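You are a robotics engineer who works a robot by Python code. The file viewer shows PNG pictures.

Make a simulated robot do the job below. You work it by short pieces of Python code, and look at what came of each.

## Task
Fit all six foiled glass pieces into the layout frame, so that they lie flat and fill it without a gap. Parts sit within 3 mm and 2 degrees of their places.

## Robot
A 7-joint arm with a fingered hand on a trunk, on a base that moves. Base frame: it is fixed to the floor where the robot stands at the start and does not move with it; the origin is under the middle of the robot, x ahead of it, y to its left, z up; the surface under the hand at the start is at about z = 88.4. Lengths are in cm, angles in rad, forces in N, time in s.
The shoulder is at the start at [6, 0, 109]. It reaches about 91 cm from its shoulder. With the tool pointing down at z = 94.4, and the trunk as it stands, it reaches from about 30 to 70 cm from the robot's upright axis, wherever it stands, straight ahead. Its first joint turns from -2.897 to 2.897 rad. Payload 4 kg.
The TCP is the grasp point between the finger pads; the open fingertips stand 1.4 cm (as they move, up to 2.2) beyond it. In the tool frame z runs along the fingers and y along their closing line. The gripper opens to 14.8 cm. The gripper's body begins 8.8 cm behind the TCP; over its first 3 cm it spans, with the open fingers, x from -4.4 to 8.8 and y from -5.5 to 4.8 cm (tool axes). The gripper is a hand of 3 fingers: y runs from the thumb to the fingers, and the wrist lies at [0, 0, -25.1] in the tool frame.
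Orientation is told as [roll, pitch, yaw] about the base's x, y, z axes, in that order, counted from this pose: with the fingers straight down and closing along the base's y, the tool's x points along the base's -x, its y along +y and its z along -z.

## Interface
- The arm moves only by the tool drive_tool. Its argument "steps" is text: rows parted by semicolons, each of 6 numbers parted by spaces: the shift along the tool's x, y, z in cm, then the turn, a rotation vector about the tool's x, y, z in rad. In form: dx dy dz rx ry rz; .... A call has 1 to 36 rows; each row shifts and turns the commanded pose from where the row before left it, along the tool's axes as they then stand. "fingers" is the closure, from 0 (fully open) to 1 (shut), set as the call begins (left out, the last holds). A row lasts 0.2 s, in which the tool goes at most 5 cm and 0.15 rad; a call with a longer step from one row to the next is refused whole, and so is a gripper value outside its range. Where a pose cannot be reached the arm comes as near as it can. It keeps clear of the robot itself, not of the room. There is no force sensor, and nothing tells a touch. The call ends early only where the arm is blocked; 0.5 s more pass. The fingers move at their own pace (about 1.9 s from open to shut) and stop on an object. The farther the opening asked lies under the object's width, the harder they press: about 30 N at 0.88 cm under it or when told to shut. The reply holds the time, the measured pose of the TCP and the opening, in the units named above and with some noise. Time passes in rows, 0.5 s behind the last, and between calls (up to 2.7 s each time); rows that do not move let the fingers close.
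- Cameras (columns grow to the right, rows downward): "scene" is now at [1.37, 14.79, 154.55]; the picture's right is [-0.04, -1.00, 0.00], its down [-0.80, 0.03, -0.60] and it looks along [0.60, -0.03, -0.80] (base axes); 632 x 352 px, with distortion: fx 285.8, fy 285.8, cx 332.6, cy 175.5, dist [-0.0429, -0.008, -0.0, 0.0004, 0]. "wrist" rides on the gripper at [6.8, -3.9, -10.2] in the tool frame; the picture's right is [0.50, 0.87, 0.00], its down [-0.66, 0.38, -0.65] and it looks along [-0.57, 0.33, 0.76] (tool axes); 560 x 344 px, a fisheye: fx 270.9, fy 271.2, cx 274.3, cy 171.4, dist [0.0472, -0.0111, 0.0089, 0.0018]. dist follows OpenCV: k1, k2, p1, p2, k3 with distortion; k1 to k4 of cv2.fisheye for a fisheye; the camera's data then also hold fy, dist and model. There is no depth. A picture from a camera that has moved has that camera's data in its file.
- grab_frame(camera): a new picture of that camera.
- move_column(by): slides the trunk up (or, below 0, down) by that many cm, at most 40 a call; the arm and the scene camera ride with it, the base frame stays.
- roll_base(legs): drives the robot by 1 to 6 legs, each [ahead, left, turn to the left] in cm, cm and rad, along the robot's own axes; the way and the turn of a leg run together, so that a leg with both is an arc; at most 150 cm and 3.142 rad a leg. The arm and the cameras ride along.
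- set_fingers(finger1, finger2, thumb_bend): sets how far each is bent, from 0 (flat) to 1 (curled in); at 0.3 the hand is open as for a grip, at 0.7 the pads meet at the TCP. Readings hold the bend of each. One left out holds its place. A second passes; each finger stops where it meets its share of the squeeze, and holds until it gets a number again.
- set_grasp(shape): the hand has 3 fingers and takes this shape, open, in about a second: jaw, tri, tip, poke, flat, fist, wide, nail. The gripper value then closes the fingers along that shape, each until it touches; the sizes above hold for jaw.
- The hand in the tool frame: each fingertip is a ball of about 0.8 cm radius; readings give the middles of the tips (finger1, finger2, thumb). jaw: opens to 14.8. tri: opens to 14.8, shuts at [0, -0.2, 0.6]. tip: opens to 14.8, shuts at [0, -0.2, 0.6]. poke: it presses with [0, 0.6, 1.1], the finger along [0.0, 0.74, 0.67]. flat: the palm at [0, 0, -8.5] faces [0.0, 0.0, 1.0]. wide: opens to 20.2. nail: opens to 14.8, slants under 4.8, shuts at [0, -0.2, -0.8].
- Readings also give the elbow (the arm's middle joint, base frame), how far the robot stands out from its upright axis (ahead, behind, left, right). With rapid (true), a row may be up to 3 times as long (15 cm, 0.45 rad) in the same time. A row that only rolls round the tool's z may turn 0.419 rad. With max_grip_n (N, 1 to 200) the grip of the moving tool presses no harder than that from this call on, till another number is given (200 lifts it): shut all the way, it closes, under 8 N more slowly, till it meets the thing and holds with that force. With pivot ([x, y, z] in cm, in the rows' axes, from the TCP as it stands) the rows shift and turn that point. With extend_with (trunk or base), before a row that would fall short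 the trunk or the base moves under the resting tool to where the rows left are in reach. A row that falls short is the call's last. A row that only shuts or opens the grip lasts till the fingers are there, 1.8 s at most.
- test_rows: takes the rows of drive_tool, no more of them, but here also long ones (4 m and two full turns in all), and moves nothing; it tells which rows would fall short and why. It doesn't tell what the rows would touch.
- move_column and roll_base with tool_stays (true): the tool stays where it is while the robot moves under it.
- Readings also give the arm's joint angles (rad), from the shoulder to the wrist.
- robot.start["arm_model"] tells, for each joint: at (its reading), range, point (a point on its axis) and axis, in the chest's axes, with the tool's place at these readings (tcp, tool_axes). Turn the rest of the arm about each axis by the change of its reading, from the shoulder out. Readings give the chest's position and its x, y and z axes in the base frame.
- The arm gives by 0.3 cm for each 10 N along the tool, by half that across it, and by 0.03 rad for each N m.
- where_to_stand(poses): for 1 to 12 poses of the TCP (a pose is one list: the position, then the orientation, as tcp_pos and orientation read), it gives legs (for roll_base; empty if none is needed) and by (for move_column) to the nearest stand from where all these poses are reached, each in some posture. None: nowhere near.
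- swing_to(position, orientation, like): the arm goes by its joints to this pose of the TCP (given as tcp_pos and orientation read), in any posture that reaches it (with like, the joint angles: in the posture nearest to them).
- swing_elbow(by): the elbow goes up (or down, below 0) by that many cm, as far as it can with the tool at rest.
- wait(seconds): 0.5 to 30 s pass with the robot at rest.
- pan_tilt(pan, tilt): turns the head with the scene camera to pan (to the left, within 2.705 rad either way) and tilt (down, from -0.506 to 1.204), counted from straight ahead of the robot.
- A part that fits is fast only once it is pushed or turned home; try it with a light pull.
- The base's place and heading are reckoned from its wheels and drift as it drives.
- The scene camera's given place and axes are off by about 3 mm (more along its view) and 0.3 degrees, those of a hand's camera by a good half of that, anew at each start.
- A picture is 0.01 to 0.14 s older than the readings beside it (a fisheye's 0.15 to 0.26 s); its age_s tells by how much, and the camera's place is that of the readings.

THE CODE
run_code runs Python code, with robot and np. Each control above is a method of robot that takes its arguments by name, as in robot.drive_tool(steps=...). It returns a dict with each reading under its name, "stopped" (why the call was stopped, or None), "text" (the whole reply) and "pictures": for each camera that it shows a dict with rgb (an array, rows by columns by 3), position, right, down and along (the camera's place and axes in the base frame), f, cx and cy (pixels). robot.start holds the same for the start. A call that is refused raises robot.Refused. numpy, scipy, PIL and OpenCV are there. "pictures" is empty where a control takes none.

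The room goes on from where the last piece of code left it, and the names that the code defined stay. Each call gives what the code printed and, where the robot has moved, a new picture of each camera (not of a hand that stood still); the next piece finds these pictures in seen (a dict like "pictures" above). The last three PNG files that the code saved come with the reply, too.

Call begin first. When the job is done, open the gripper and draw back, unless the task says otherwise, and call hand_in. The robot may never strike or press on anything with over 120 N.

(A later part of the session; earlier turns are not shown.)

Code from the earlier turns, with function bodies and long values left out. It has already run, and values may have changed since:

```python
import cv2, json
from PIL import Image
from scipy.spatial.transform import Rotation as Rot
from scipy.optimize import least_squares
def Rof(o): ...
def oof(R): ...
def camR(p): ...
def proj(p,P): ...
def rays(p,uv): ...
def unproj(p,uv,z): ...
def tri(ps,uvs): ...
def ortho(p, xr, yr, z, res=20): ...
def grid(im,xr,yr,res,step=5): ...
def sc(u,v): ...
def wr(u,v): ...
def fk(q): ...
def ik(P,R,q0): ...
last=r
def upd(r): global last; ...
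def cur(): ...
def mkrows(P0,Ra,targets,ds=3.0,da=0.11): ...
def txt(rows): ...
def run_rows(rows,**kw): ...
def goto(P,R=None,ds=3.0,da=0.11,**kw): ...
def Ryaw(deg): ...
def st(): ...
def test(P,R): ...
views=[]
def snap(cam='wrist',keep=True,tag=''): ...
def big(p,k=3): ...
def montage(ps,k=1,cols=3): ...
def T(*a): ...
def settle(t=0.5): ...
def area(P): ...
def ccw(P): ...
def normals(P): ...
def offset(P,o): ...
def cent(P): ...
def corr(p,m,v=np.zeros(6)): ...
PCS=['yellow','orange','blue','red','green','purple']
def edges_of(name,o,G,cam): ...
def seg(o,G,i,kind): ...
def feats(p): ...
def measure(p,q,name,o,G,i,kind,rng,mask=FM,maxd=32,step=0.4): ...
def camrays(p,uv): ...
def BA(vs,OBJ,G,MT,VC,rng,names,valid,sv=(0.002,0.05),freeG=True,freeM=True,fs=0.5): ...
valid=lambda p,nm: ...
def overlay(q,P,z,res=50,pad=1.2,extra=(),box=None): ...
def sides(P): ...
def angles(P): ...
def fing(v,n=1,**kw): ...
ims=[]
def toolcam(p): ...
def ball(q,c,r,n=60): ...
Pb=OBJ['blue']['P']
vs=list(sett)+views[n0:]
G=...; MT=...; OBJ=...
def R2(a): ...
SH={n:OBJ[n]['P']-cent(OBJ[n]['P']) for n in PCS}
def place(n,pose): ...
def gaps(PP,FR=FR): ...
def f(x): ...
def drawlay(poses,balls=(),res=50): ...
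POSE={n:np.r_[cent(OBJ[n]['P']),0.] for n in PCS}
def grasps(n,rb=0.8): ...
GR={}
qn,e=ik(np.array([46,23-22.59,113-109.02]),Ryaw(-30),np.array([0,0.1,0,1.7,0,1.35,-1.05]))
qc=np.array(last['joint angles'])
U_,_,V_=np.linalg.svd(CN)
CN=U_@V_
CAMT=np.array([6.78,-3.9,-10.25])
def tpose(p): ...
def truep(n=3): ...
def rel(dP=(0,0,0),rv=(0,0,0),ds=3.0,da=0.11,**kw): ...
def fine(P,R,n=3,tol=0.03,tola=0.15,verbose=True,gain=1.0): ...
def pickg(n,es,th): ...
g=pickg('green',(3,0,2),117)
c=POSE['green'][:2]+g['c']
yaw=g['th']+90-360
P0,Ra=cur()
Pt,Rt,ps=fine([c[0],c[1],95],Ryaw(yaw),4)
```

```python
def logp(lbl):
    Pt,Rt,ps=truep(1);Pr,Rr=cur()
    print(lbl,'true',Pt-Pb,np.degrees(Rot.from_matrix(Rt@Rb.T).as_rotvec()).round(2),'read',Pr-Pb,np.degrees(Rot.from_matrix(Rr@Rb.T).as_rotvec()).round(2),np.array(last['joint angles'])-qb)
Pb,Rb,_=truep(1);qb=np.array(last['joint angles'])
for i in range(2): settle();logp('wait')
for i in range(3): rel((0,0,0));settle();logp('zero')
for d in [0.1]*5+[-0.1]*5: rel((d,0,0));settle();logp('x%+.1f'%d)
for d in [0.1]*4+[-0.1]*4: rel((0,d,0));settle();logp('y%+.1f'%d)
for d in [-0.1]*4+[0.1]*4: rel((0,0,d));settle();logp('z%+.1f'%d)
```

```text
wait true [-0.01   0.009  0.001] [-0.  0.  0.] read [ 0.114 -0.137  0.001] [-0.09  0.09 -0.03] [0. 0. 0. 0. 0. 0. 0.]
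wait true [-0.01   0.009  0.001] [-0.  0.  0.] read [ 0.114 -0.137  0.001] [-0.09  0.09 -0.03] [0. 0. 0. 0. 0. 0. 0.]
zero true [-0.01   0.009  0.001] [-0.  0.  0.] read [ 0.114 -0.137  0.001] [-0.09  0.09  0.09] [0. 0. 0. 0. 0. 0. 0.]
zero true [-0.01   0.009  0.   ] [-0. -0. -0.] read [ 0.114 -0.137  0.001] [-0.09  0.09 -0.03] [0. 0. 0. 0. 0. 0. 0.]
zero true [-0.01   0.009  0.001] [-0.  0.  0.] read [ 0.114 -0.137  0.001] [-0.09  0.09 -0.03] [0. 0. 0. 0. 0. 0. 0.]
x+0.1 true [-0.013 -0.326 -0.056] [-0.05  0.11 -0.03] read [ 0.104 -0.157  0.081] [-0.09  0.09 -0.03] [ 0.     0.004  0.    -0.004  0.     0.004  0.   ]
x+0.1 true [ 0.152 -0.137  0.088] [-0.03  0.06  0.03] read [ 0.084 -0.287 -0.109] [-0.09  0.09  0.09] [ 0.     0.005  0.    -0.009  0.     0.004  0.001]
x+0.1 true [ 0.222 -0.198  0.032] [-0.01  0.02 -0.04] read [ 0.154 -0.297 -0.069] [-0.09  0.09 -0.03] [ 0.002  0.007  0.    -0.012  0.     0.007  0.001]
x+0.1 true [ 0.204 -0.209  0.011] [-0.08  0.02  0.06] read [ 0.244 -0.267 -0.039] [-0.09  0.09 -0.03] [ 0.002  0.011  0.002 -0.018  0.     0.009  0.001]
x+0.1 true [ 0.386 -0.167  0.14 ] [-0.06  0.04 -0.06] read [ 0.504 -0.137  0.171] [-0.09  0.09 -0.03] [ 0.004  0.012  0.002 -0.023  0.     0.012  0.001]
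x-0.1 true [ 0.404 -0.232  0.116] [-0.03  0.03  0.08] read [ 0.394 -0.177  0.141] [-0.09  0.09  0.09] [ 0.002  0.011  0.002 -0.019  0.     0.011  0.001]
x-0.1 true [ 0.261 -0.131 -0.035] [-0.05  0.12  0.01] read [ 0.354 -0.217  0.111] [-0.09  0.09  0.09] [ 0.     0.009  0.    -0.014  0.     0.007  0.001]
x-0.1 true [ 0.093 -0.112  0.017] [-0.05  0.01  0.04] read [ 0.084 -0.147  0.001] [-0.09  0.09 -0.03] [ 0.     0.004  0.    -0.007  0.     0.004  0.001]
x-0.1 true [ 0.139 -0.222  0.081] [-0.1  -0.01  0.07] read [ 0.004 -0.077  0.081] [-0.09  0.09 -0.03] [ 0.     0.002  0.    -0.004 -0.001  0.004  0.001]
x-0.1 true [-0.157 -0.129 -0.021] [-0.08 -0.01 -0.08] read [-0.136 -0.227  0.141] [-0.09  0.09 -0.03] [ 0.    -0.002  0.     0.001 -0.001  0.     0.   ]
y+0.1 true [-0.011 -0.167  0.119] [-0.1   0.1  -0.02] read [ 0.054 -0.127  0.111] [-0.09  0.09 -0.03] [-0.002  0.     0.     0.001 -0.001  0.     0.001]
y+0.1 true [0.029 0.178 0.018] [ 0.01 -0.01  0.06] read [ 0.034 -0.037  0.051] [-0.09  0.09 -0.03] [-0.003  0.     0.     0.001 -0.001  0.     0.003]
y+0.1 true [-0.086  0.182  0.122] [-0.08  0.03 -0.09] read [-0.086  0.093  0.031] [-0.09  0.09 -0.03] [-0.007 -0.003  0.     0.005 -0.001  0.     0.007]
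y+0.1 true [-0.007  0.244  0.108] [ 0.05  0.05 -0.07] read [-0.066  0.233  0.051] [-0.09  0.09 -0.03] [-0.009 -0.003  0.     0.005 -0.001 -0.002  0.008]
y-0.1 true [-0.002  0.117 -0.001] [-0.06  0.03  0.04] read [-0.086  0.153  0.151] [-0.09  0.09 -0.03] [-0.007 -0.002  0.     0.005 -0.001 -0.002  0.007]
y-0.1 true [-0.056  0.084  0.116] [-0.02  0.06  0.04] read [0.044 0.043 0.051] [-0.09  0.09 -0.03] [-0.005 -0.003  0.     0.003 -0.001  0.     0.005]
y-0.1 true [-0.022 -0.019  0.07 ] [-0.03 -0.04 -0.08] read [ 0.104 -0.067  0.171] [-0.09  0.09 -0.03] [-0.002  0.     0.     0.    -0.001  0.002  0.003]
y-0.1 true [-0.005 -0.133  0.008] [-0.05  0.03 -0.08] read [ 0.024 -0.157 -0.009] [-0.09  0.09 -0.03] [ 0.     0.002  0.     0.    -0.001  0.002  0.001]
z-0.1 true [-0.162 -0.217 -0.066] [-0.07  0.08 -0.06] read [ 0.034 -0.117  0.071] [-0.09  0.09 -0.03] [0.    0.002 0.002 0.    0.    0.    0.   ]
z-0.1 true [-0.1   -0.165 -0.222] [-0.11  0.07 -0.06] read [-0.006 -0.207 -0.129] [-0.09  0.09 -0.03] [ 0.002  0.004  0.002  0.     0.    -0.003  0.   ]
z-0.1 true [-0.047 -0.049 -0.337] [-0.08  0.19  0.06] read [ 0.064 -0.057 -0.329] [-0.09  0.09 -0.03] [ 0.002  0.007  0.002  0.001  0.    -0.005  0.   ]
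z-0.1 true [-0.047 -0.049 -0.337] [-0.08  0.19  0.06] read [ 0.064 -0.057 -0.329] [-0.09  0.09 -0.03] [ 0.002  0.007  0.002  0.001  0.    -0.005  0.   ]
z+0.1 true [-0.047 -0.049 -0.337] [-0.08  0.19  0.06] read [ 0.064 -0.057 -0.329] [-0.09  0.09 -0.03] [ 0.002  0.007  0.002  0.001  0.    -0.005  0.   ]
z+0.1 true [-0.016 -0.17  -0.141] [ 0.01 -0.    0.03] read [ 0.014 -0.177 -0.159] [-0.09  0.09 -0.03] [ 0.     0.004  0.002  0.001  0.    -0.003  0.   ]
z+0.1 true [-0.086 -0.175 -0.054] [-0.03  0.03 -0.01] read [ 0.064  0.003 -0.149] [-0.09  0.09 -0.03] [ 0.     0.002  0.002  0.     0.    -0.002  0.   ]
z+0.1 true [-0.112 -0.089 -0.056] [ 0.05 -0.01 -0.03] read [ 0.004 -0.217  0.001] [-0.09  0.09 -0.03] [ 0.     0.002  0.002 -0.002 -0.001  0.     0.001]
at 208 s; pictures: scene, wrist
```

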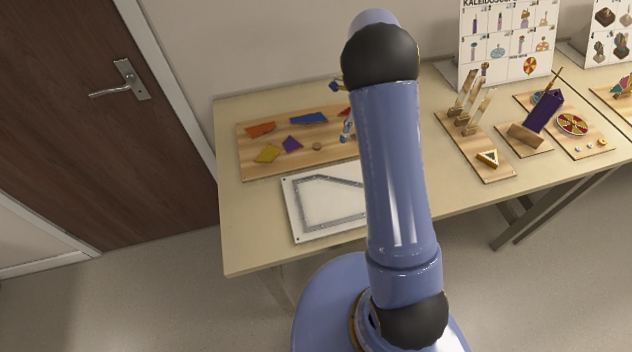

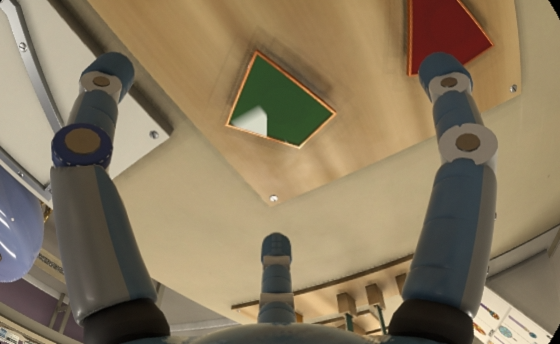

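```python
def hand_mask(p,grow=0):
    """mask of the fingers from the tips' readings: finger-coloured pixels near the modelled links"""
    q=toolcam(p);M=np.zeros((344,560),np.uint8)
    for c in p['tips']:
        u=np.r_[c[:2]/np.linalg.norm(c[:2]),0];r=np.linalg.norm(c[:2])
        # ball and the link behind it
        pts=[(c,1.12),(c+u*0.45+[0,0,-0.9],1.25),(c+u*0.9+[0,0,-1.7],1.3)]
        kn=u*(0.22*r+4.9)+[0,0,-4.9]
        for t in np.linspace(0,1,6): pts.append((pts[2][0]*(1-t)+kn*t,1.3))
        for t in np.linspace(0,1,8): pts.append((kn*(1-t)+(u*3.6+[0,0,-10])*t,1.25))
        for cc,rr in pts:
            if np.linalg.norm(cc-q['position'])>rr*1.1: cv2.fillConvexPoly(M,np.round(ball(q,cc,rr+grow,24)).astype(np.int32),1)
    M[318:]=1
    return M
def body(n,pose6):
    """pose6: x,y,yaw,ztop,tilt about x,tilt about y -> R,t of the piece's top face"""
    R=Rot.from_rotvec([pose6[4],pose6[5],0]).as_matrix()@Rot.from_rotvec([0,0,pose6[2]]).as_matrix()
    return R,np.array([pose6[0],pose6[1],pose6[3]])
def incam(q,R,t):
    c=dict(q);c['position']=R.T@(q['position']-t);c['right'],c['down'],c['along']=camR(q)@R;return c
def polymask(q,R,t,P,th=0.35,grow=0.1):
    P=offset(P,grow);pts=np.vstack([P[i]+(P[(i+1)%len(P)]-P[i])*s for i in range(len(P)) for s in np.linspace(0,1,8)])
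    M=np.zeros((344,560),np.uint8)
    for dz in (0,-th):
        uv=proj(q,np.c_[pts,np.full(len(pts),dz)]@R.T+t);cv2.fillPoly(M,[np.round(uv).astype(np.int32)],1)
    return M
WK={'in':1,'top':0.7,'bot':0.4,'fin':0.6,'fout':0.6,'pl':0.5}
def fit(ps,pieces,static=('frame','plate'),rngs=(4,2.5,2),sv=(0.0016,0.07),kinds=None,skip=None,occl=None,verbose=False):
    """ps: pictures; pieces: name -> (pose6, sigma6). Fits cameras and piece poses together."""
    names=list(pieces);x=np.r_[np.zeros(6*len(ps)),np.concatenate([pieces[n][0] for n in names]) if names else []]
    x0=x.copy();sg=np.r_[np.tile([sv[0]]*3+[sv[1]]*3,len(ps)),np.concatenate([pieces[n][1] for n in names]) if names else []];ip=6*len(ps)
    CR=[camR(p) for p in ps]
    for p in ps:
        feats(p)
        if 'mask' not in p: p['mask']=hand_mask(p)
    for rng in rngs:
        obs=[];fs=0.5 if rng<=2 else rng/2.5
        for k,p in enumerate(ps):
            q=corr(p,MT,x[6*k:6*k+6]);M0=p['mask']
            Mo=M0
            for n in (occl or []): Mo=Mo|polymask(q,*body(n,x[ip+6*names.index(n):][:6]),SH[n])
            for nm in static:
                for i,kind in edges_of(nm,OBJ[nm],G,q['position']):
                    if skip and skip(nm,i,kind,q): continue
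                    uv=measure(p,q,nm,OBJ[nm],G,i,kind,rng,mask=Mo)
                    if len(uv)>=3: obs.append((k,nm,kind,seg(OBJ[nm],G,i,kind),camrays(p,uv),uv,i))
            for j,nm in enumerate(names):
                c=incam(q,*body(nm,x[ip+6*j:ip+6*j+6]));o=dict(P=SH[nm],z=0.)
                el=edges_of(nm,o,G,c['position'])
                for i,kind in el:
                    if kinds and kind not in kinds and nm!='orange': continue
                    if skip and skip(nm,i,kind,q): continue
                    uv=measure(p,c,nm,o,G,i,kind,rng,mask=M0 if (occl and nm in occl) else Mo,step=0.25)
                    if len(uv)>=3: obs.append((k,nm,kind,seg(o,G,i,kind),camrays(p,uv),uv,i))
        def raw(x):
            d=MT+x[:ip].reshape(-1,6);Rs=Rot.from_rotvec(d[:,:3]).as_matrix();B={n:body(n,x[ip+6*j:ip+6*j+6]) for j,n in enumerate(names)};res=[]
            for k,nm,kind,(A,Bb),D,uv,i in obs:
                if nm in B: R,t=B[nm];A=R@A+t;Bb=R@Bb+t
                pc=ps[k]['position']+CR[k].T@d[k,3:];a=A-pc;b=Bb-pc
                n=np.array([a[1]*b[2]-a[2]*b[1],a[2]*b[0]-a[0]*b[2],a[0]*b[1]-a[1]*b[0]]);n/=np.sqrt(n@n)
                res.append(271*(D@(Rs[k].T@CR[k]@n)))
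            return res
        def f(x):
            res=[]
            for e,o_ in zip(raw(x),obs):
                e=e*WK[o_[2]];res.append(np.sign(e)*fs*np.sqrt(np.log1p((e/fs)**2)))
            return np.concatenate(res+[(x-x0)/sg])
        o=least_squares(f,x,x_scale=np.minimum(sg,0.1),max_nfev=12);x=o.x
    rs=raw(x)
    if verbose:
        for e,o_ in zip(rs,obs): print('   ',o_[0],o_[1],o_[6],o_[2],len(e),'med %.2f mad %.2f'%(np.median(e),np.median(np.abs(e-np.median(e)))))
    qs=[corr(p,MT,x[6*k:6*k+6]) for k,p in enumerate(ps)]
    for k,q in enumerate(qs): q['vc']=x[6*k:6*k+6];q['obs']=[o_ for o_ in obs if o_[0]==k]
    return qs,{n:x[ip+6*j:ip+6*j+6].copy() for j,n in enumerate(names)},(np.median(np.abs(np.concatenate(rs))) if rs else np.nan)
CT=toolcam(views[0]);CTR=camR(CT)
def handpose(q):
    R=camR(q).T@CTR;return q['position']-R@CT['position'],R
P6={n:np.r_[POSE[n],OBJ[n]['z'],0,0] for n in PCS}
FIX=np.full(6,1e-4)
def vloc(pieces=(),static=('frame','plate')):
    p=snap(keep=False);qs,_,m=fit([p],{n:(P6[n],FIX) for n in pieces},static);return handpose(qs[0])+(qs[0],m)
def logv(lbl):
    Pt,Rt,q,m=vloc(['green','red']);Pr,Rr=cur()
    print(lbl,'vis',Pt-Pb,np.degrees(Rot.from_matrix(Rt@Rb.T).as_rotvec()).round(2),'read',Pr-Pb,np.degrees(Rot.from_matrix(Rr@Rb.T).as_rotvec()).round(2),round(m,2));return q
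Pb,Rb,q,m=vloc(['green','red'])
for d in [0.1]*3+[-0.1]*3: rel((d,0,0));settle();logv('x%+.1f'%d)
for d in [0.1]*3+[-0.1]*3: rel((0,d,0));settle();logv('y%+.1f'%d)
for d in [0.3]*3+[-0.3]*3: rel((0,0,0),(0,0,np.radians(d)));settle();q=logv('yaw%+.1f'%d)
I=q['rgb'].copy();I[cv2.Canny(q['mask']*255,50,100)>0]=(255,0,0);Image.fromarray(I).resize((1120,688)).save('a.png')
I=ims[0]['rgb'].copy();I[cv2.Canny(hand_mask(ims[0])*255,50,100)>0]=(255,0,0);Image.fromarray(I).resize((1120,688)).save('b.png')
```

```text
x+0.1 vis [0.08  0.015 0.05 ] [-0.14  0.07 -0.01] read [ 0.1   -0.029  0.046] [-0.05  0.13 -0.01] 0.19
x+0.1 vis [0.162 0.002 0.074] [-0.03  0.16  0.02] read [ 0.17  -0.029  0.076] [-0.05  0.13 -0.01] 0.21
x+0.1 vis [ 0.276 -0.018  0.047] [-0.13  0.16 -0.01] read [ 0.18  -0.099  0.076] [-0.05  0.13 -0.01] 0.19
x-0.1 vis [0.174 0.013 0.117] [-0.07  0.09  0.02] read [ 0.37  -0.009  0.076] [-0.05  0.13 -0.01] 0.2
x-0.1 vis [ 0.061 -0.048  0.05 ] [-0.08  0.04  0.04] read [ 0.15  -0.079  0.056] [-0.05  0.13 -0.01] 0.2
x-0.1 vis [-0.011 -0.003  0.096] [-0.12  0.1   0.08] read [0.04  0.021 0.056] [-0.05  0.13 -0.01] 0.19
y+0.1 vis [-0.062  0.127  0.083] [-0.05  0.14  0.02] read [-0.14   0.091  0.086] [-0.05  0.13 -0.01] 0.2
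y+0.1 vis [-0.064  0.127  0.082] [-0.05  0.14  0.02] read [-0.14   0.091  0.076] [-0.05  0.13 -0.01] 0.19
y+0.1 vis [-0.027  0.216  0.04 ] [-0.06  0.1   0.05] read [-0.02   0.231  0.106] [-0.05  0.13 -0.01] 0.19
y-0.1 vis [-0.026  0.213  0.039] [-0.06  0.1   0.06] read [-0.02   0.231  0.106] [-0.05  0.13 -0.01] 0.18
y-0.1 vis [-0.059  0.101  0.024] [-0.11  0.09  0.01] read [-0.08   0.121  0.056] [-0.05  0.13 -0.01] 0.16
y-0.1 vis [-0.064  0.002  0.058] [-0.03  0.12 -0.05] read [ 0.07  -0.039  0.076] [-0.05  0.13 -0.01] 0.17
yaw+0.3 vis [-0.061 -0.     0.08 ] [-0.04  0.13 -0.05] read [ 0.07  -0.039  0.076] [-0.05  0.13 -0.01] 0.2
yaw+0.3 vis [-0.064 -0.008  0.036] [0.01 0.04 0.53] read [ 0.08  -0.029  0.046] [-0.02  0.07  0.5 ] 0.19
yaw+0.3 vis [-0.045  0.007  0.099] [-0.11  0.11  1.05] read [ 0.11  -0.019  0.096] [-0.12  0.15  0.96] 0.19
yaw-0.3 vis [-0.024  0.018  0.067] [-0.04  0.12  0.51] read [ 0.12  -0.019  0.066] [-0.04 -0.    0.5 ] 0.17
yaw-0.3 vis [-0.025  0.02   0.069] [-0.04  0.12  0.51] read [ 0.11  -0.009  0.066] [-0.04 -0.    0.5 ] 0.17
yaw-0.3 vis [-0.01   0.015  0.022] [-0.1   0.16  0.  ] read [ 0.12  -0.009  0.046] [-0.04 -0.    0.04] 0.23
at 225 s; pictures: scene, wrist, a.png, b.png
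```

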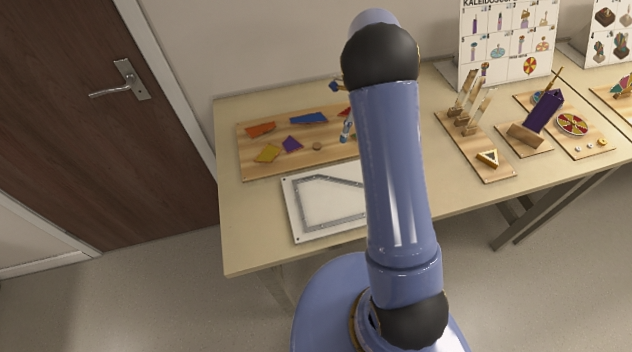

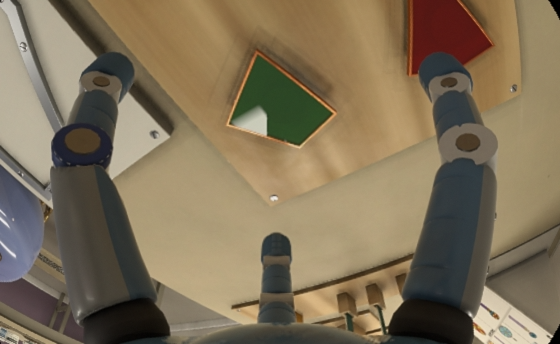

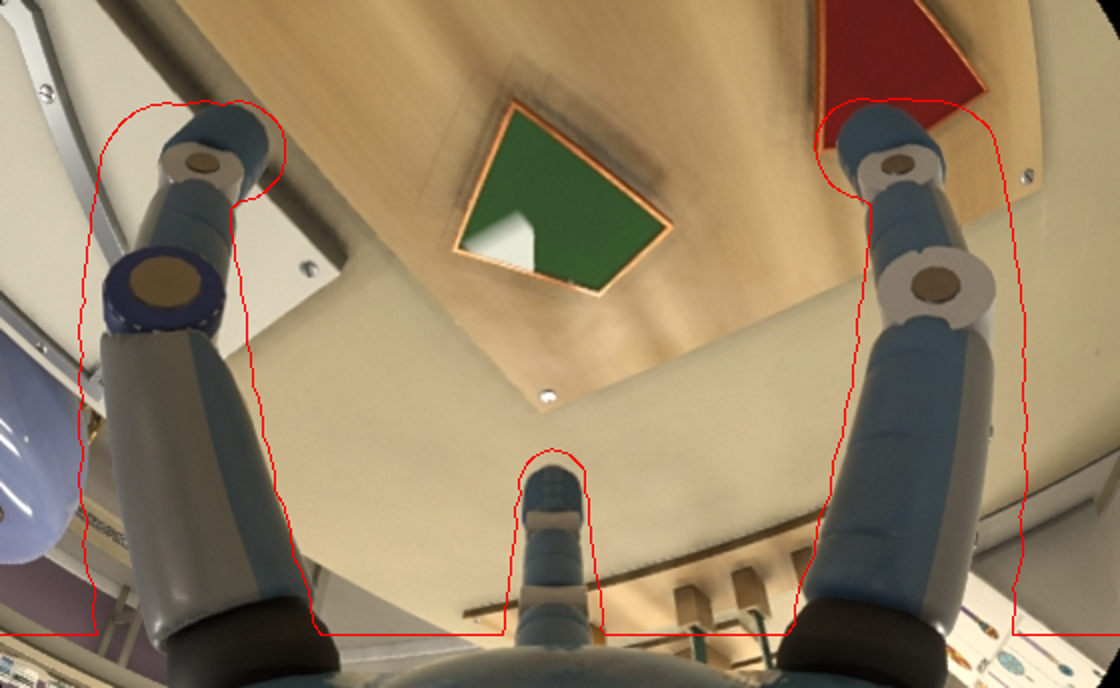

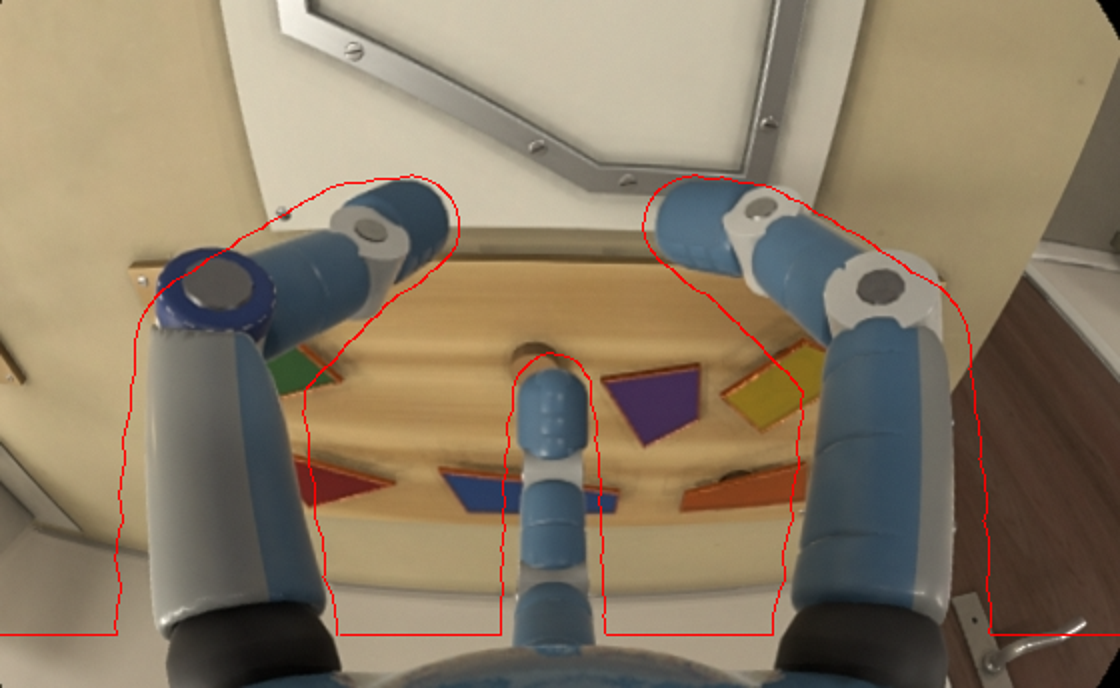

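```python
def vgo(P,R,pieces=(),static=('frame','plate'),n=3,tol=0.07,tola=0.3,ds=1.0):
    for i in range(n+1):
        settle();Pt,Rt,q,m=vloc(pieces,static);e=np.array(P)-Pt;er=Rot.from_matrix(R@Rt.T).as_rotvec()
        print('  err',e,np.degrees(er),'fit %.2f'%m)
        okp=np.abs(e).max()<tol;oka=np.degrees(np.abs(er).max())<tola
        if i==n or (okp and oka): break
        er[np.degrees(np.abs(er))<tola]=0
        rel(e,er,ds=ds)
    return Pt,Rt,q
def clos(r): return 1-(2*r-1.6)/14.8
fing(clos(g['r']+1.0),3);print(last['width'],last['fingertips'])
Pt,Rt,q=vgo([c[0],c[1],92.8],Ryaw(yaw),['green','red'])
rel((0,0,91.02-Pt[2]),ds=0.6)
Pt,Rt,q=vgo([c[0],c[1],91.02],Ryaw(yaw),['green','red'],n=1)
big(q).save('a.png');st()
```

```text
6.93 [[3.6, 2.06, 0.62], [-3.67, 2.08, 0.6], [0.04, -4.19, 0.64]]
  err [-0.096 -0.005 -2.105] [ 0.082 -0.086 -0.168] fit 0.22
  err [0.051 0.022 0.001] [ 0.02  -0.063 -0.217] fit 0.17
  err [0.024 0.033 0.004] [ 0.09  -0.003 -0.215] fit 0.15
t 231.0 tcp [56.53, 8.98, 91.04] ori(deg) [   0.06    0.06 -152.81] w 6.94 q [0.03, 0.71, -0.337, 1.532, 0.269, 0.944, 0.644]
at 231 s; pictures: scene, wrist, a.png
```

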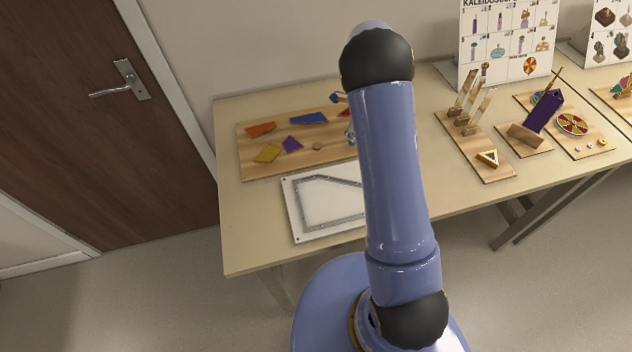

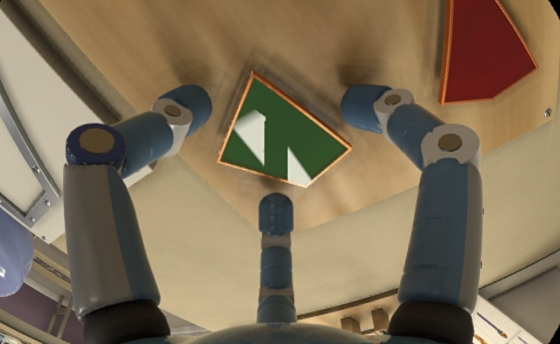

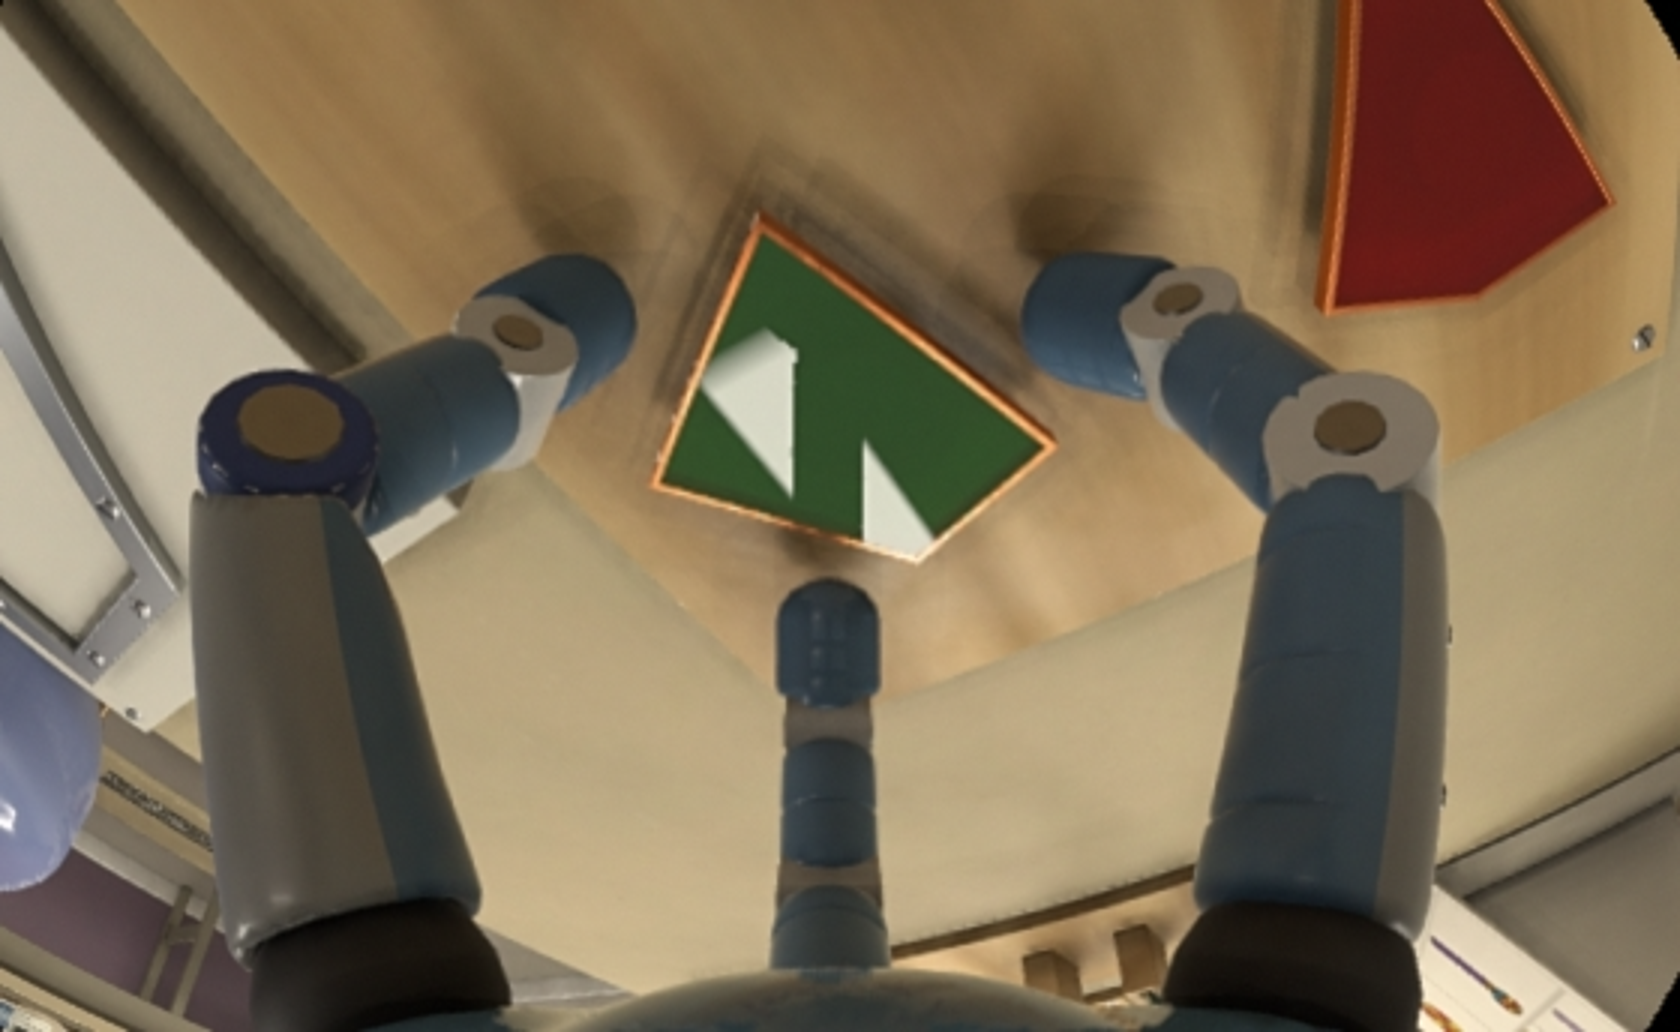

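```python
def tips():
    T_=np.array(last['fingertips']);print('w',last['width'],'bend',last['bend'],'r',np.linalg.norm(T_[:,:2],axis=1),'z',T_[:,2])
r=fing(1.0,1,max_grip_n=6);print(r['text']);tips()
settle(1.0);tips()
LOOSE=np.array([0.5,0.5,0.1,0.3,0.05,0.05])
p=snap(keep=False);qs,pp,m=fit([p],{'green':(P6['green'],LOOSE),'red':(P6['red'],FIX)},rngs=(6,3,2,2),verbose=True)
print(pp['green']-P6['green'],m);big(p).save('a.png')
```

```text
time_s: 232.7
tcp_pos: [56.34, 8.98, 91.13]
orientation: [0.001, 0.001, -2.667]
width: 4.28
shape: tri
bend: [0.6, 0.58, 0.58]
fingertips: [[2.36, 1.28, 0.38], [-2.65, 1.5, 0.43], [0.04, -2.82, 0.5]]
joint angles: [0.03, 0.709, -0.339, 1.532, 0.269, 0.946, 0.646]
elbow: [30.51, 20.14, 131.98]
joints allow a turn about the tool's z of: [2.793, -4.538]
trunk travel left (down, up): [-52.5, 6.5]
robot x, y, heading: [-0.45, 22.22, -0.004]
stands out: [63.1, 28.5, 31.9, 30.0]
chest position: [0.07, 22.37, 108.97]
chest axes: [[1.0, -0.0015, 0.0001], [0.0015, 1.0, -0.0001], [-0.0001, 0.0001, 1.0]]
head pan, tilt: [-0.3, 0.949]
w 4.28 bend [0.6, 0.58, 0.58] r [2.685 3.045 2.82 ] z [0.38 0.43 0.5 ]
w 4.28 bend [0.6, 0.58, 0.58] r [2.643 2.992 2.82 ] z [0.48 0.56 0.5 ]
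    0 frame 2 fin 7 med -0.47 mad 0.05
    0 plate 2 pl 9 med 0.55 mad 0.03
    0 green 0 in 9 med -0.01 mad 0.05
    0 green 1 in 8 med 0.02 mad 0.10
    0 green 2 in 10 med 0.07 mad 0.05
    0 green 2 bot 11 med -0.52 mad 0.07
    0 green 3 in 4 med 0.00 mad 0.02
    0 green 3 bot 6 med 0.05 mad 0.07
    0 red 0 in 10 med 0.23 mad 0.06
    0 red 0 top 3 med -0.86 mad 0.26
    0 red 1 in 10 med -0.12 mad 0.04
    0 red 2 in 18 med -0.17 mad 0.02
    0 red 2 top 18 med 0.22 mad 0.21
    0 red 3 in 17 med -0.12 mad 0.07
    0 red 3 bot 18 med -0.25 mad 0.10
[-0.064 -0.135 -0.037 -0.063 -0.007  0.006] 0.1936091333728882
at 234 s; pictures: scene, wrist, a.png
```

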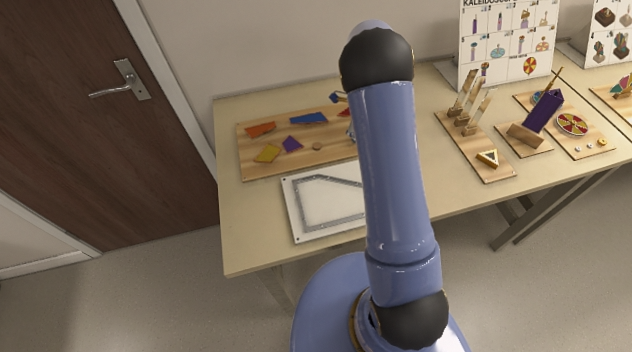

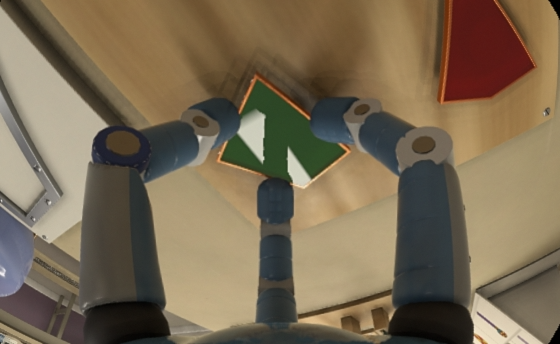

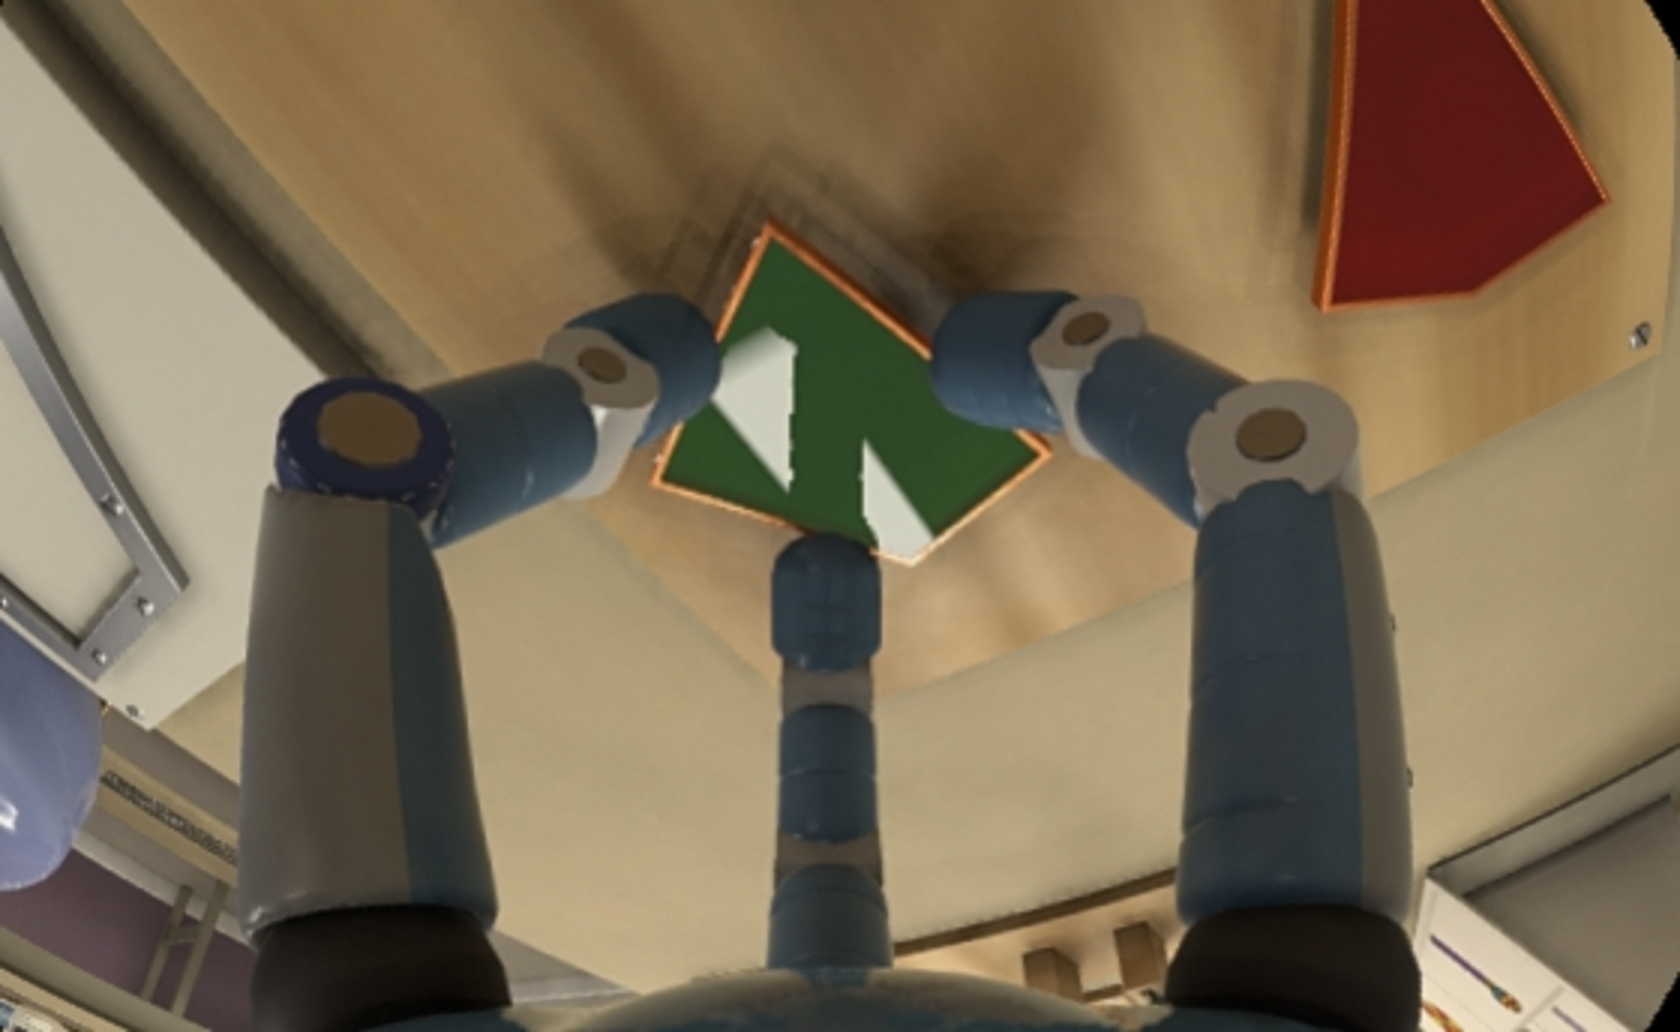

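```python
fing(clos(g['r']+1.0),3);settle();tips()
p=snap(keep=False);qs,pp,m=fit([p],{'green':(P6['green'],np.array([0.5,0.5,0.1,0.01,0.002,0.002])),'red':(P6['red'],FIX)},rngs=(6,3,2,2));print(pp['green']-P6['green']);P6['green']=pp['green']
cz=0
for i in range(9):
    Pt,Rt,q,m=vloc(['green','red']);print('cmd %.2f'%cz,'vis',Pt,'read',last['tcp_pos'][2],end=' ');tips()
    if i==0: z0=Pt[2]
    if Pt[2]-(z0+cz)>0.2: break
    rel((0,0,-0.125));cz-=0.125;settle()
big(q).save('a.png')
```

```text
w 7.0 bend [0.51, 0.51, 0.51] r [4.259 4.245 4.34 ] z [0.61 0.43 0.62]
[-0.059 -0.098 -0.04  -0.    -0.     0.   ]
cmd 0.00 vis [56.374  8.968 91.006] read 91.01 w 7.0 bend [0.51, 0.51, 0.51] r [4.259 4.245 4.34 ] z [0.61 0.43 0.62]
cmd -0.12 vis [56.381  8.97  90.876] read 90.94 w 7.0 bend [0.51, 0.51, 0.51] r [4.259 4.245 4.34 ] z [0.61 0.43 0.62]
cmd -0.25 vis [56.394  8.976 90.759] read 90.7 w 7.0 bend [0.51, 0.51, 0.51] r [4.259 4.245 4.34 ] z [0.61 0.43 0.62]
cmd -0.38 vis [56.403  8.975 90.633] read 90.68 w 7.0 bend [0.51, 0.51, 0.51] r [4.259 4.245 4.34 ] z [0.61 0.43 0.62]
cmd -0.50 vis [56.404  8.975 90.64 ] read 90.68 w 7.0 bend [0.51, 0.51, 0.51] r [4.259 4.245 4.34 ] z [0.61 0.43 0.62]
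cmd -0.62 vis [56.413  8.975 90.444] read 90.47 w 7.0 bend [0.51, 0.51, 0.51] r [4.259 4.245 4.34 ] z [0.61 0.43 0.62]
cmd -0.75 vis [56.39   8.879 90.313] read 90.32 w 7.01 bend [0.51, 0.51, 0.51] r [4.259 4.245 4.34 ] z [0.61 0.43 0.62]
cmd -0.88 vis [56.427  8.959 90.239] read 90.4 w 6.93 bend [0.51, 0.51, 0.51] r [4.254 4.245 4.34 ] z [0.61 0.43 0.62]
cmd -1.00 vis [56.414  8.962 90.264] read 90.36 w 6.98 bend [0.51, 0.52, 0.51] r [4.206 4.245 4.34 ] z [0.5  0.43 0.62]
at 244 s; pictures: scene, wrist, a.png
```

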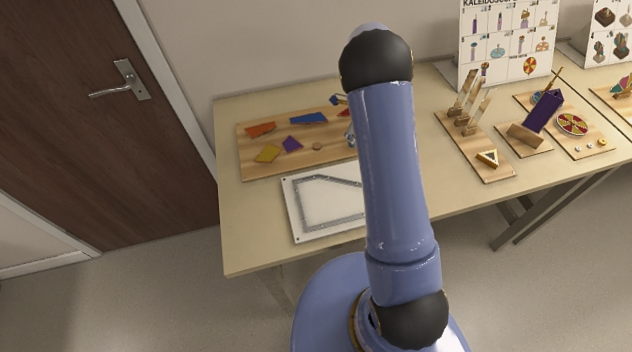

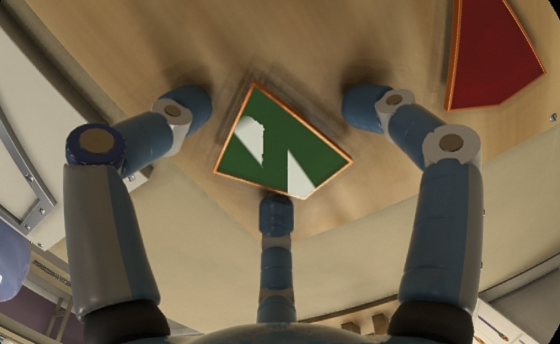

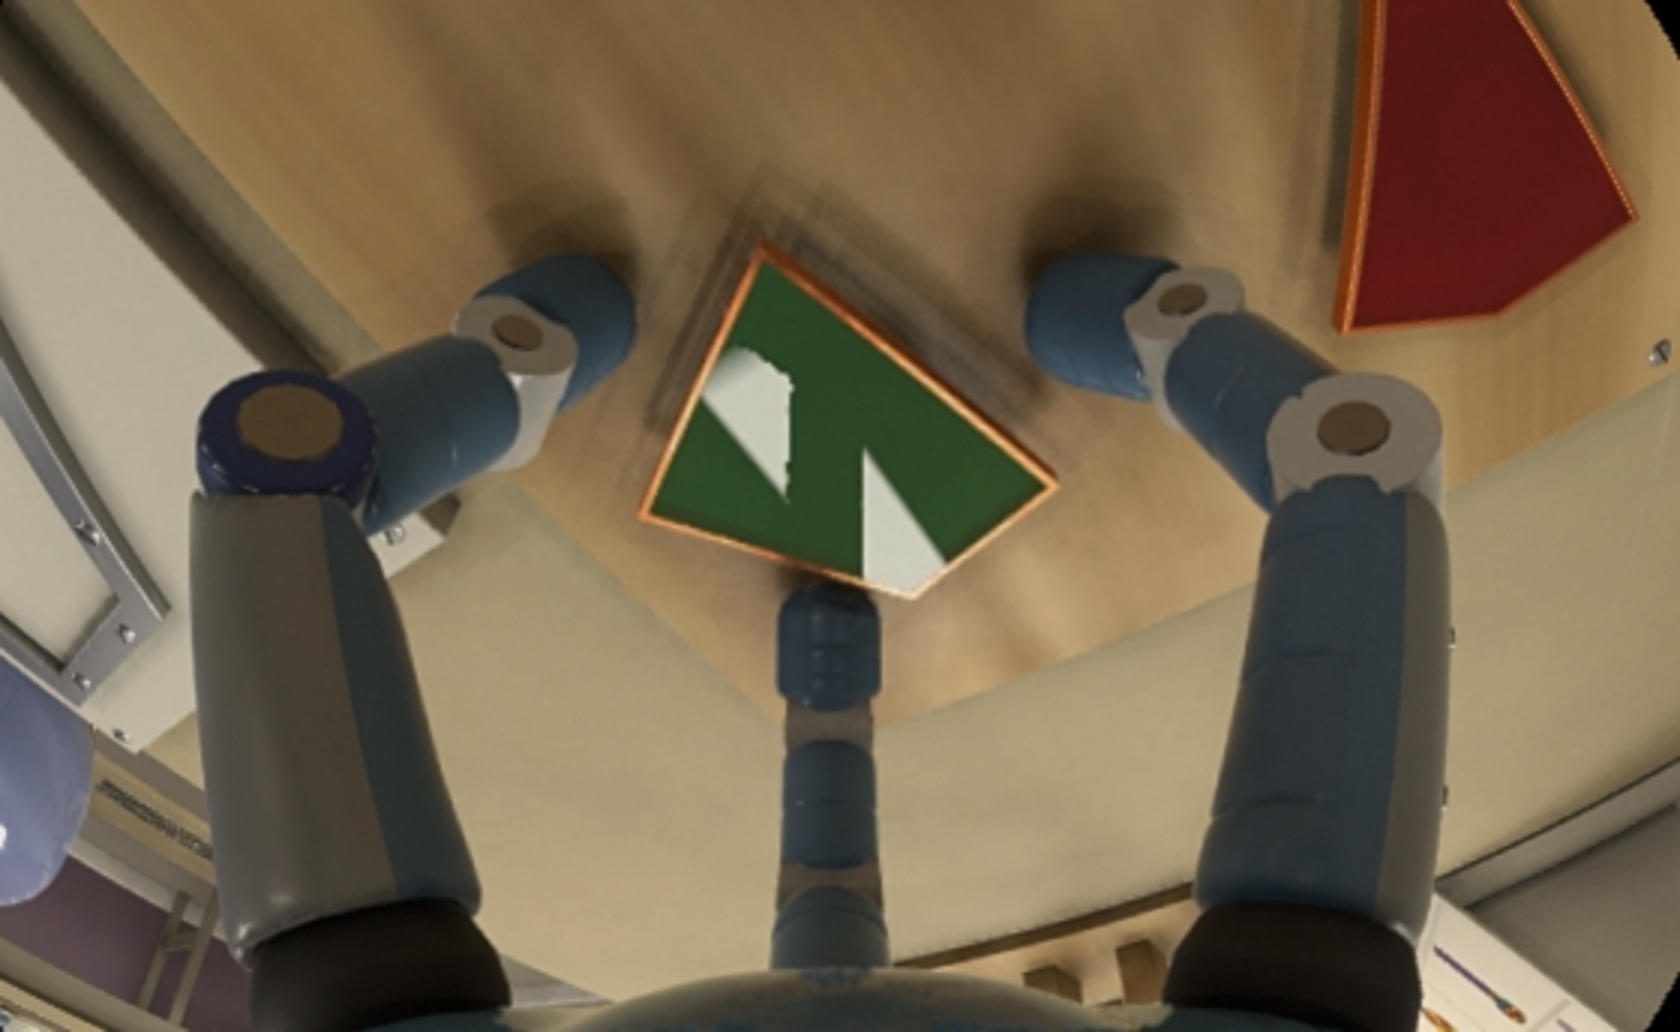

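```python
rel((0,0,0.8),ds=0.5);settle()
def gpose(n,g,k=0):
    a=P6[n][2];return P6[n][:2]+R2(a)@g['c'],g['th']+np.degrees(a)+90+120*k
c,yaw=gpose('green',g,-3)
Pt,Rt,q=vgo([c[0],c[1],90.78],Ryaw(yaw),['green','red'])
r=fing(1.0,1,max_grip_n=6);tips();settle(1.0);tips()
p=snap(keep=False);qs,pp,m=fit([p],{'green':(P6['green'],LOOSE),'red':(P6['red'],FIX)},rngs=(6,3,2,2))
print(pp['green']-P6['green'],m,handpose(qs[0])[0]);big(p).save('a.png')
```

```text
err [-0.083 -0.075 -0.062] [ 0.136 -0.053 -2.424] fit 0.17
  err [ 0.007 -0.018 -0.033] [ 0.069 -0.081  0.176] fit 0.16
w 4.24 bend [0.58, 0.58, 0.6] r [3.079 2.945 2.7  ] z [0.59 0.64 0.64]
w 4.23 bend [0.58, 0.58, 0.6] r [3.079 2.945 2.7  ] z [0.59 0.64 0.64]
[ 0.126 -0.271 -0.011 -0.052 -0.016  0.012] 0.14030257336771165 [56.292  8.954 90.85 ]
at 250 s; pictures: scene, wrist, a.png
```

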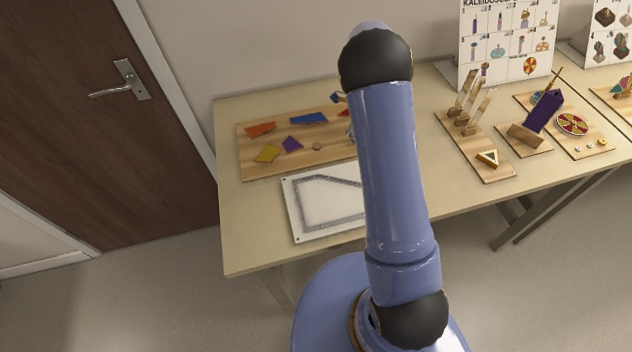

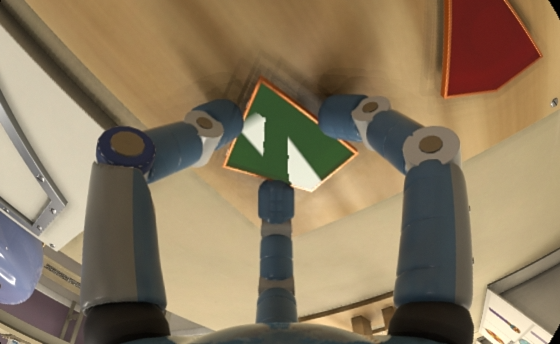

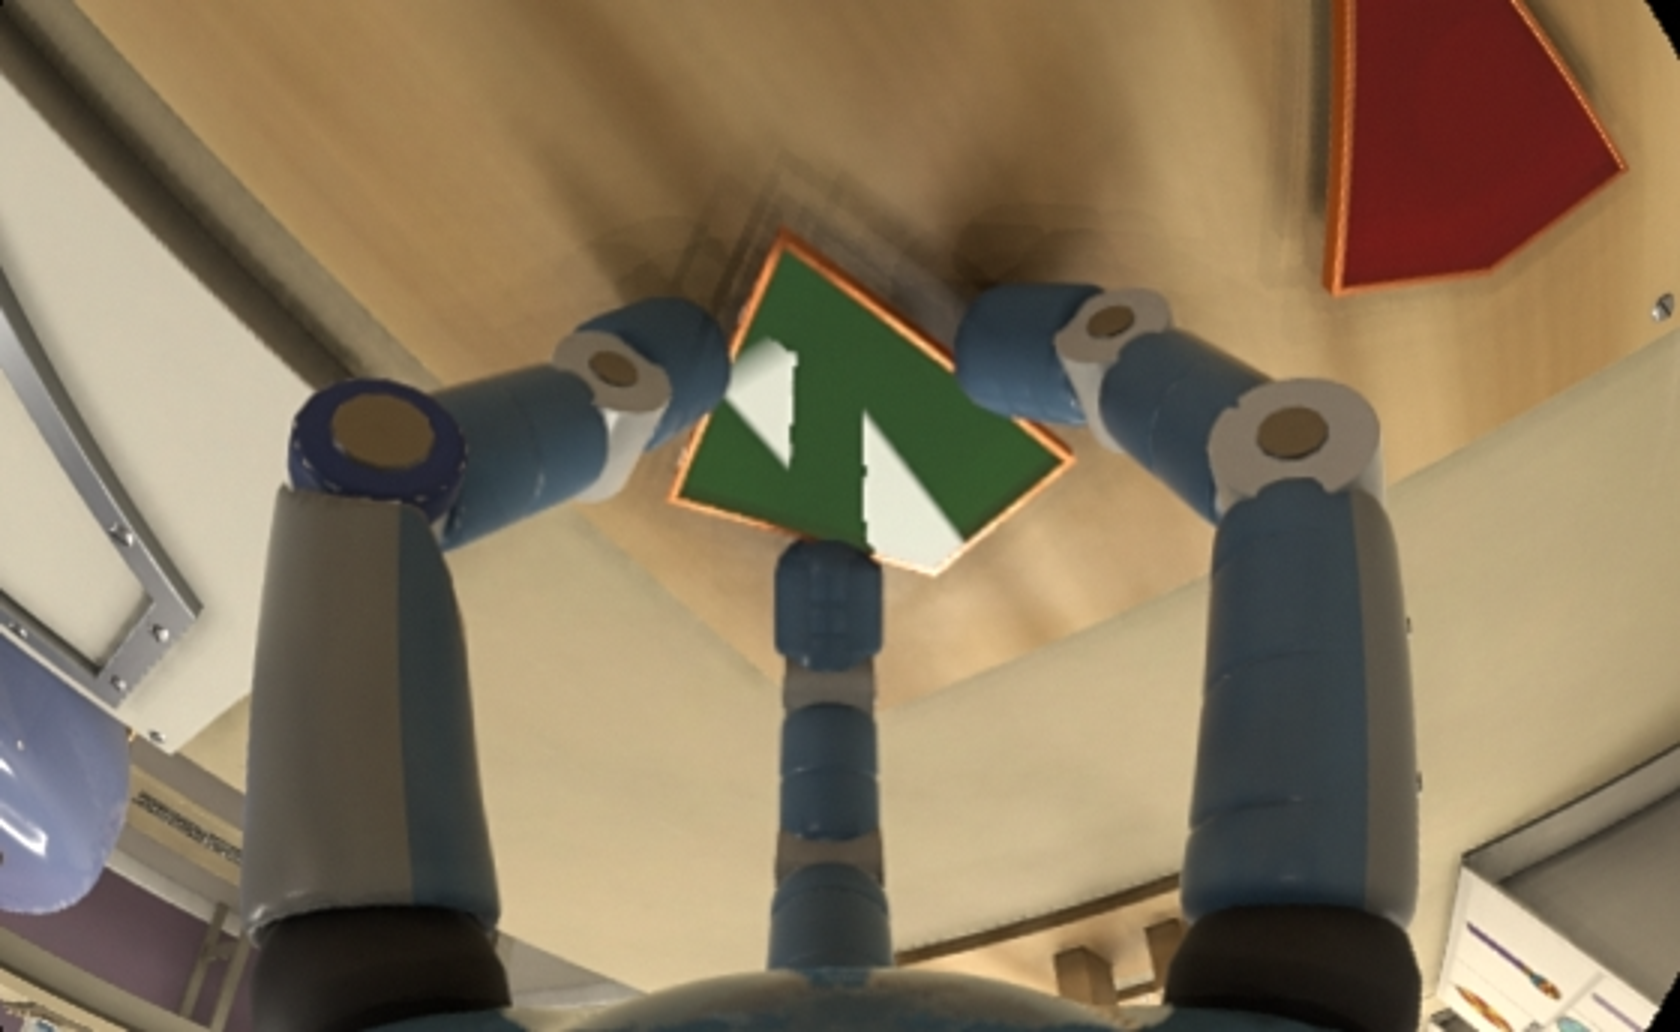

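```python
def to6(R,t):
    n=R[:,2];ax=np.cross([0,0,1],n);s_=np.linalg.norm(ax);rv=ax/max(s_,1e-12)*np.arcsin(min(s_,1))
    Rz=Rot.from_rotvec(rv).as_matrix().T@R
    return np.array([t[0],t[1],np.arctan2(Rz[1,0],Rz[0,0]),t[2],rv[0],rv[1]])
def inhand(n,q,p6):
    Ph,Rh=handpose(q);R,t=body(n,p6);return Rh.T@R,Rh.T@(t-Ph)
def fromhand(H,Ph,Rh): return to6(Rh@H[0],Ph+Rh@H[1])
def held(n,H,others=(),static=('frame','plate'),sg=(0.15,0.15,0.03,0.1,0.02,0.02),rngs=(4,2.5,2),**kw):
    p=snap(keep=False);pr=fromhand(H,*handpose(corr(p,MT)))
    d={n:(pr,np.array(sg))};d.update({m:(P6[m],FIX) for m in others})
    qs,pp,m=fit([p],d,static,rngs=rngs,occl=[n],**kw);H2=inhand(n,qs[0],pp[n])
    print('  held',n,'xy',pp[n][:2],'yaw %.2f'%np.degrees(pp[n][2]),'z %.2f'%pp[n][3],'tilt',np.degrees(pp[n][4:]).round(2),'| in hand',H2[1],'dR',np.degrees(Rot.from_matrix(H2[0]@H[0].T).as_rotvec()).round(2),'fit %.2f'%m,'w',last['width'])
    return qs[0],pp[n],H2
H=inhand('green',qs[0],pp['green']);print(H[1])
rel((0,0,1.5),ds=0.3);settle();tips()
q,p6,H=held('green',H,['red'])
settle(3);q,p6,H=held('green',H,['red']);big(q).save('a.png')
```

```text
[0.086 0.554 0.578]
w 4.16 bend [0.58, 0.58, 0.6] r [3.022 3.118 2.561] z [0.66 0.58 0.61]
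  held green xy [56.64   8.368] yaw -2.45 z 91.62 tilt [-0.26  0.99] | in hand [0.083 0.6   0.648] dR [ 0.61 -0.03 -0.31] fit 0.20 w 4.16
  held green xy [56.622  8.34 ] yaw -2.56 z 91.57 tilt [0.04 1.3 ] | in hand [0.056 0.617 0.688] dR [ 0.4  -0.15  0.12] fit 0.19 w 4.22
at 255 s; pictures: scene, wrist, a.png
```

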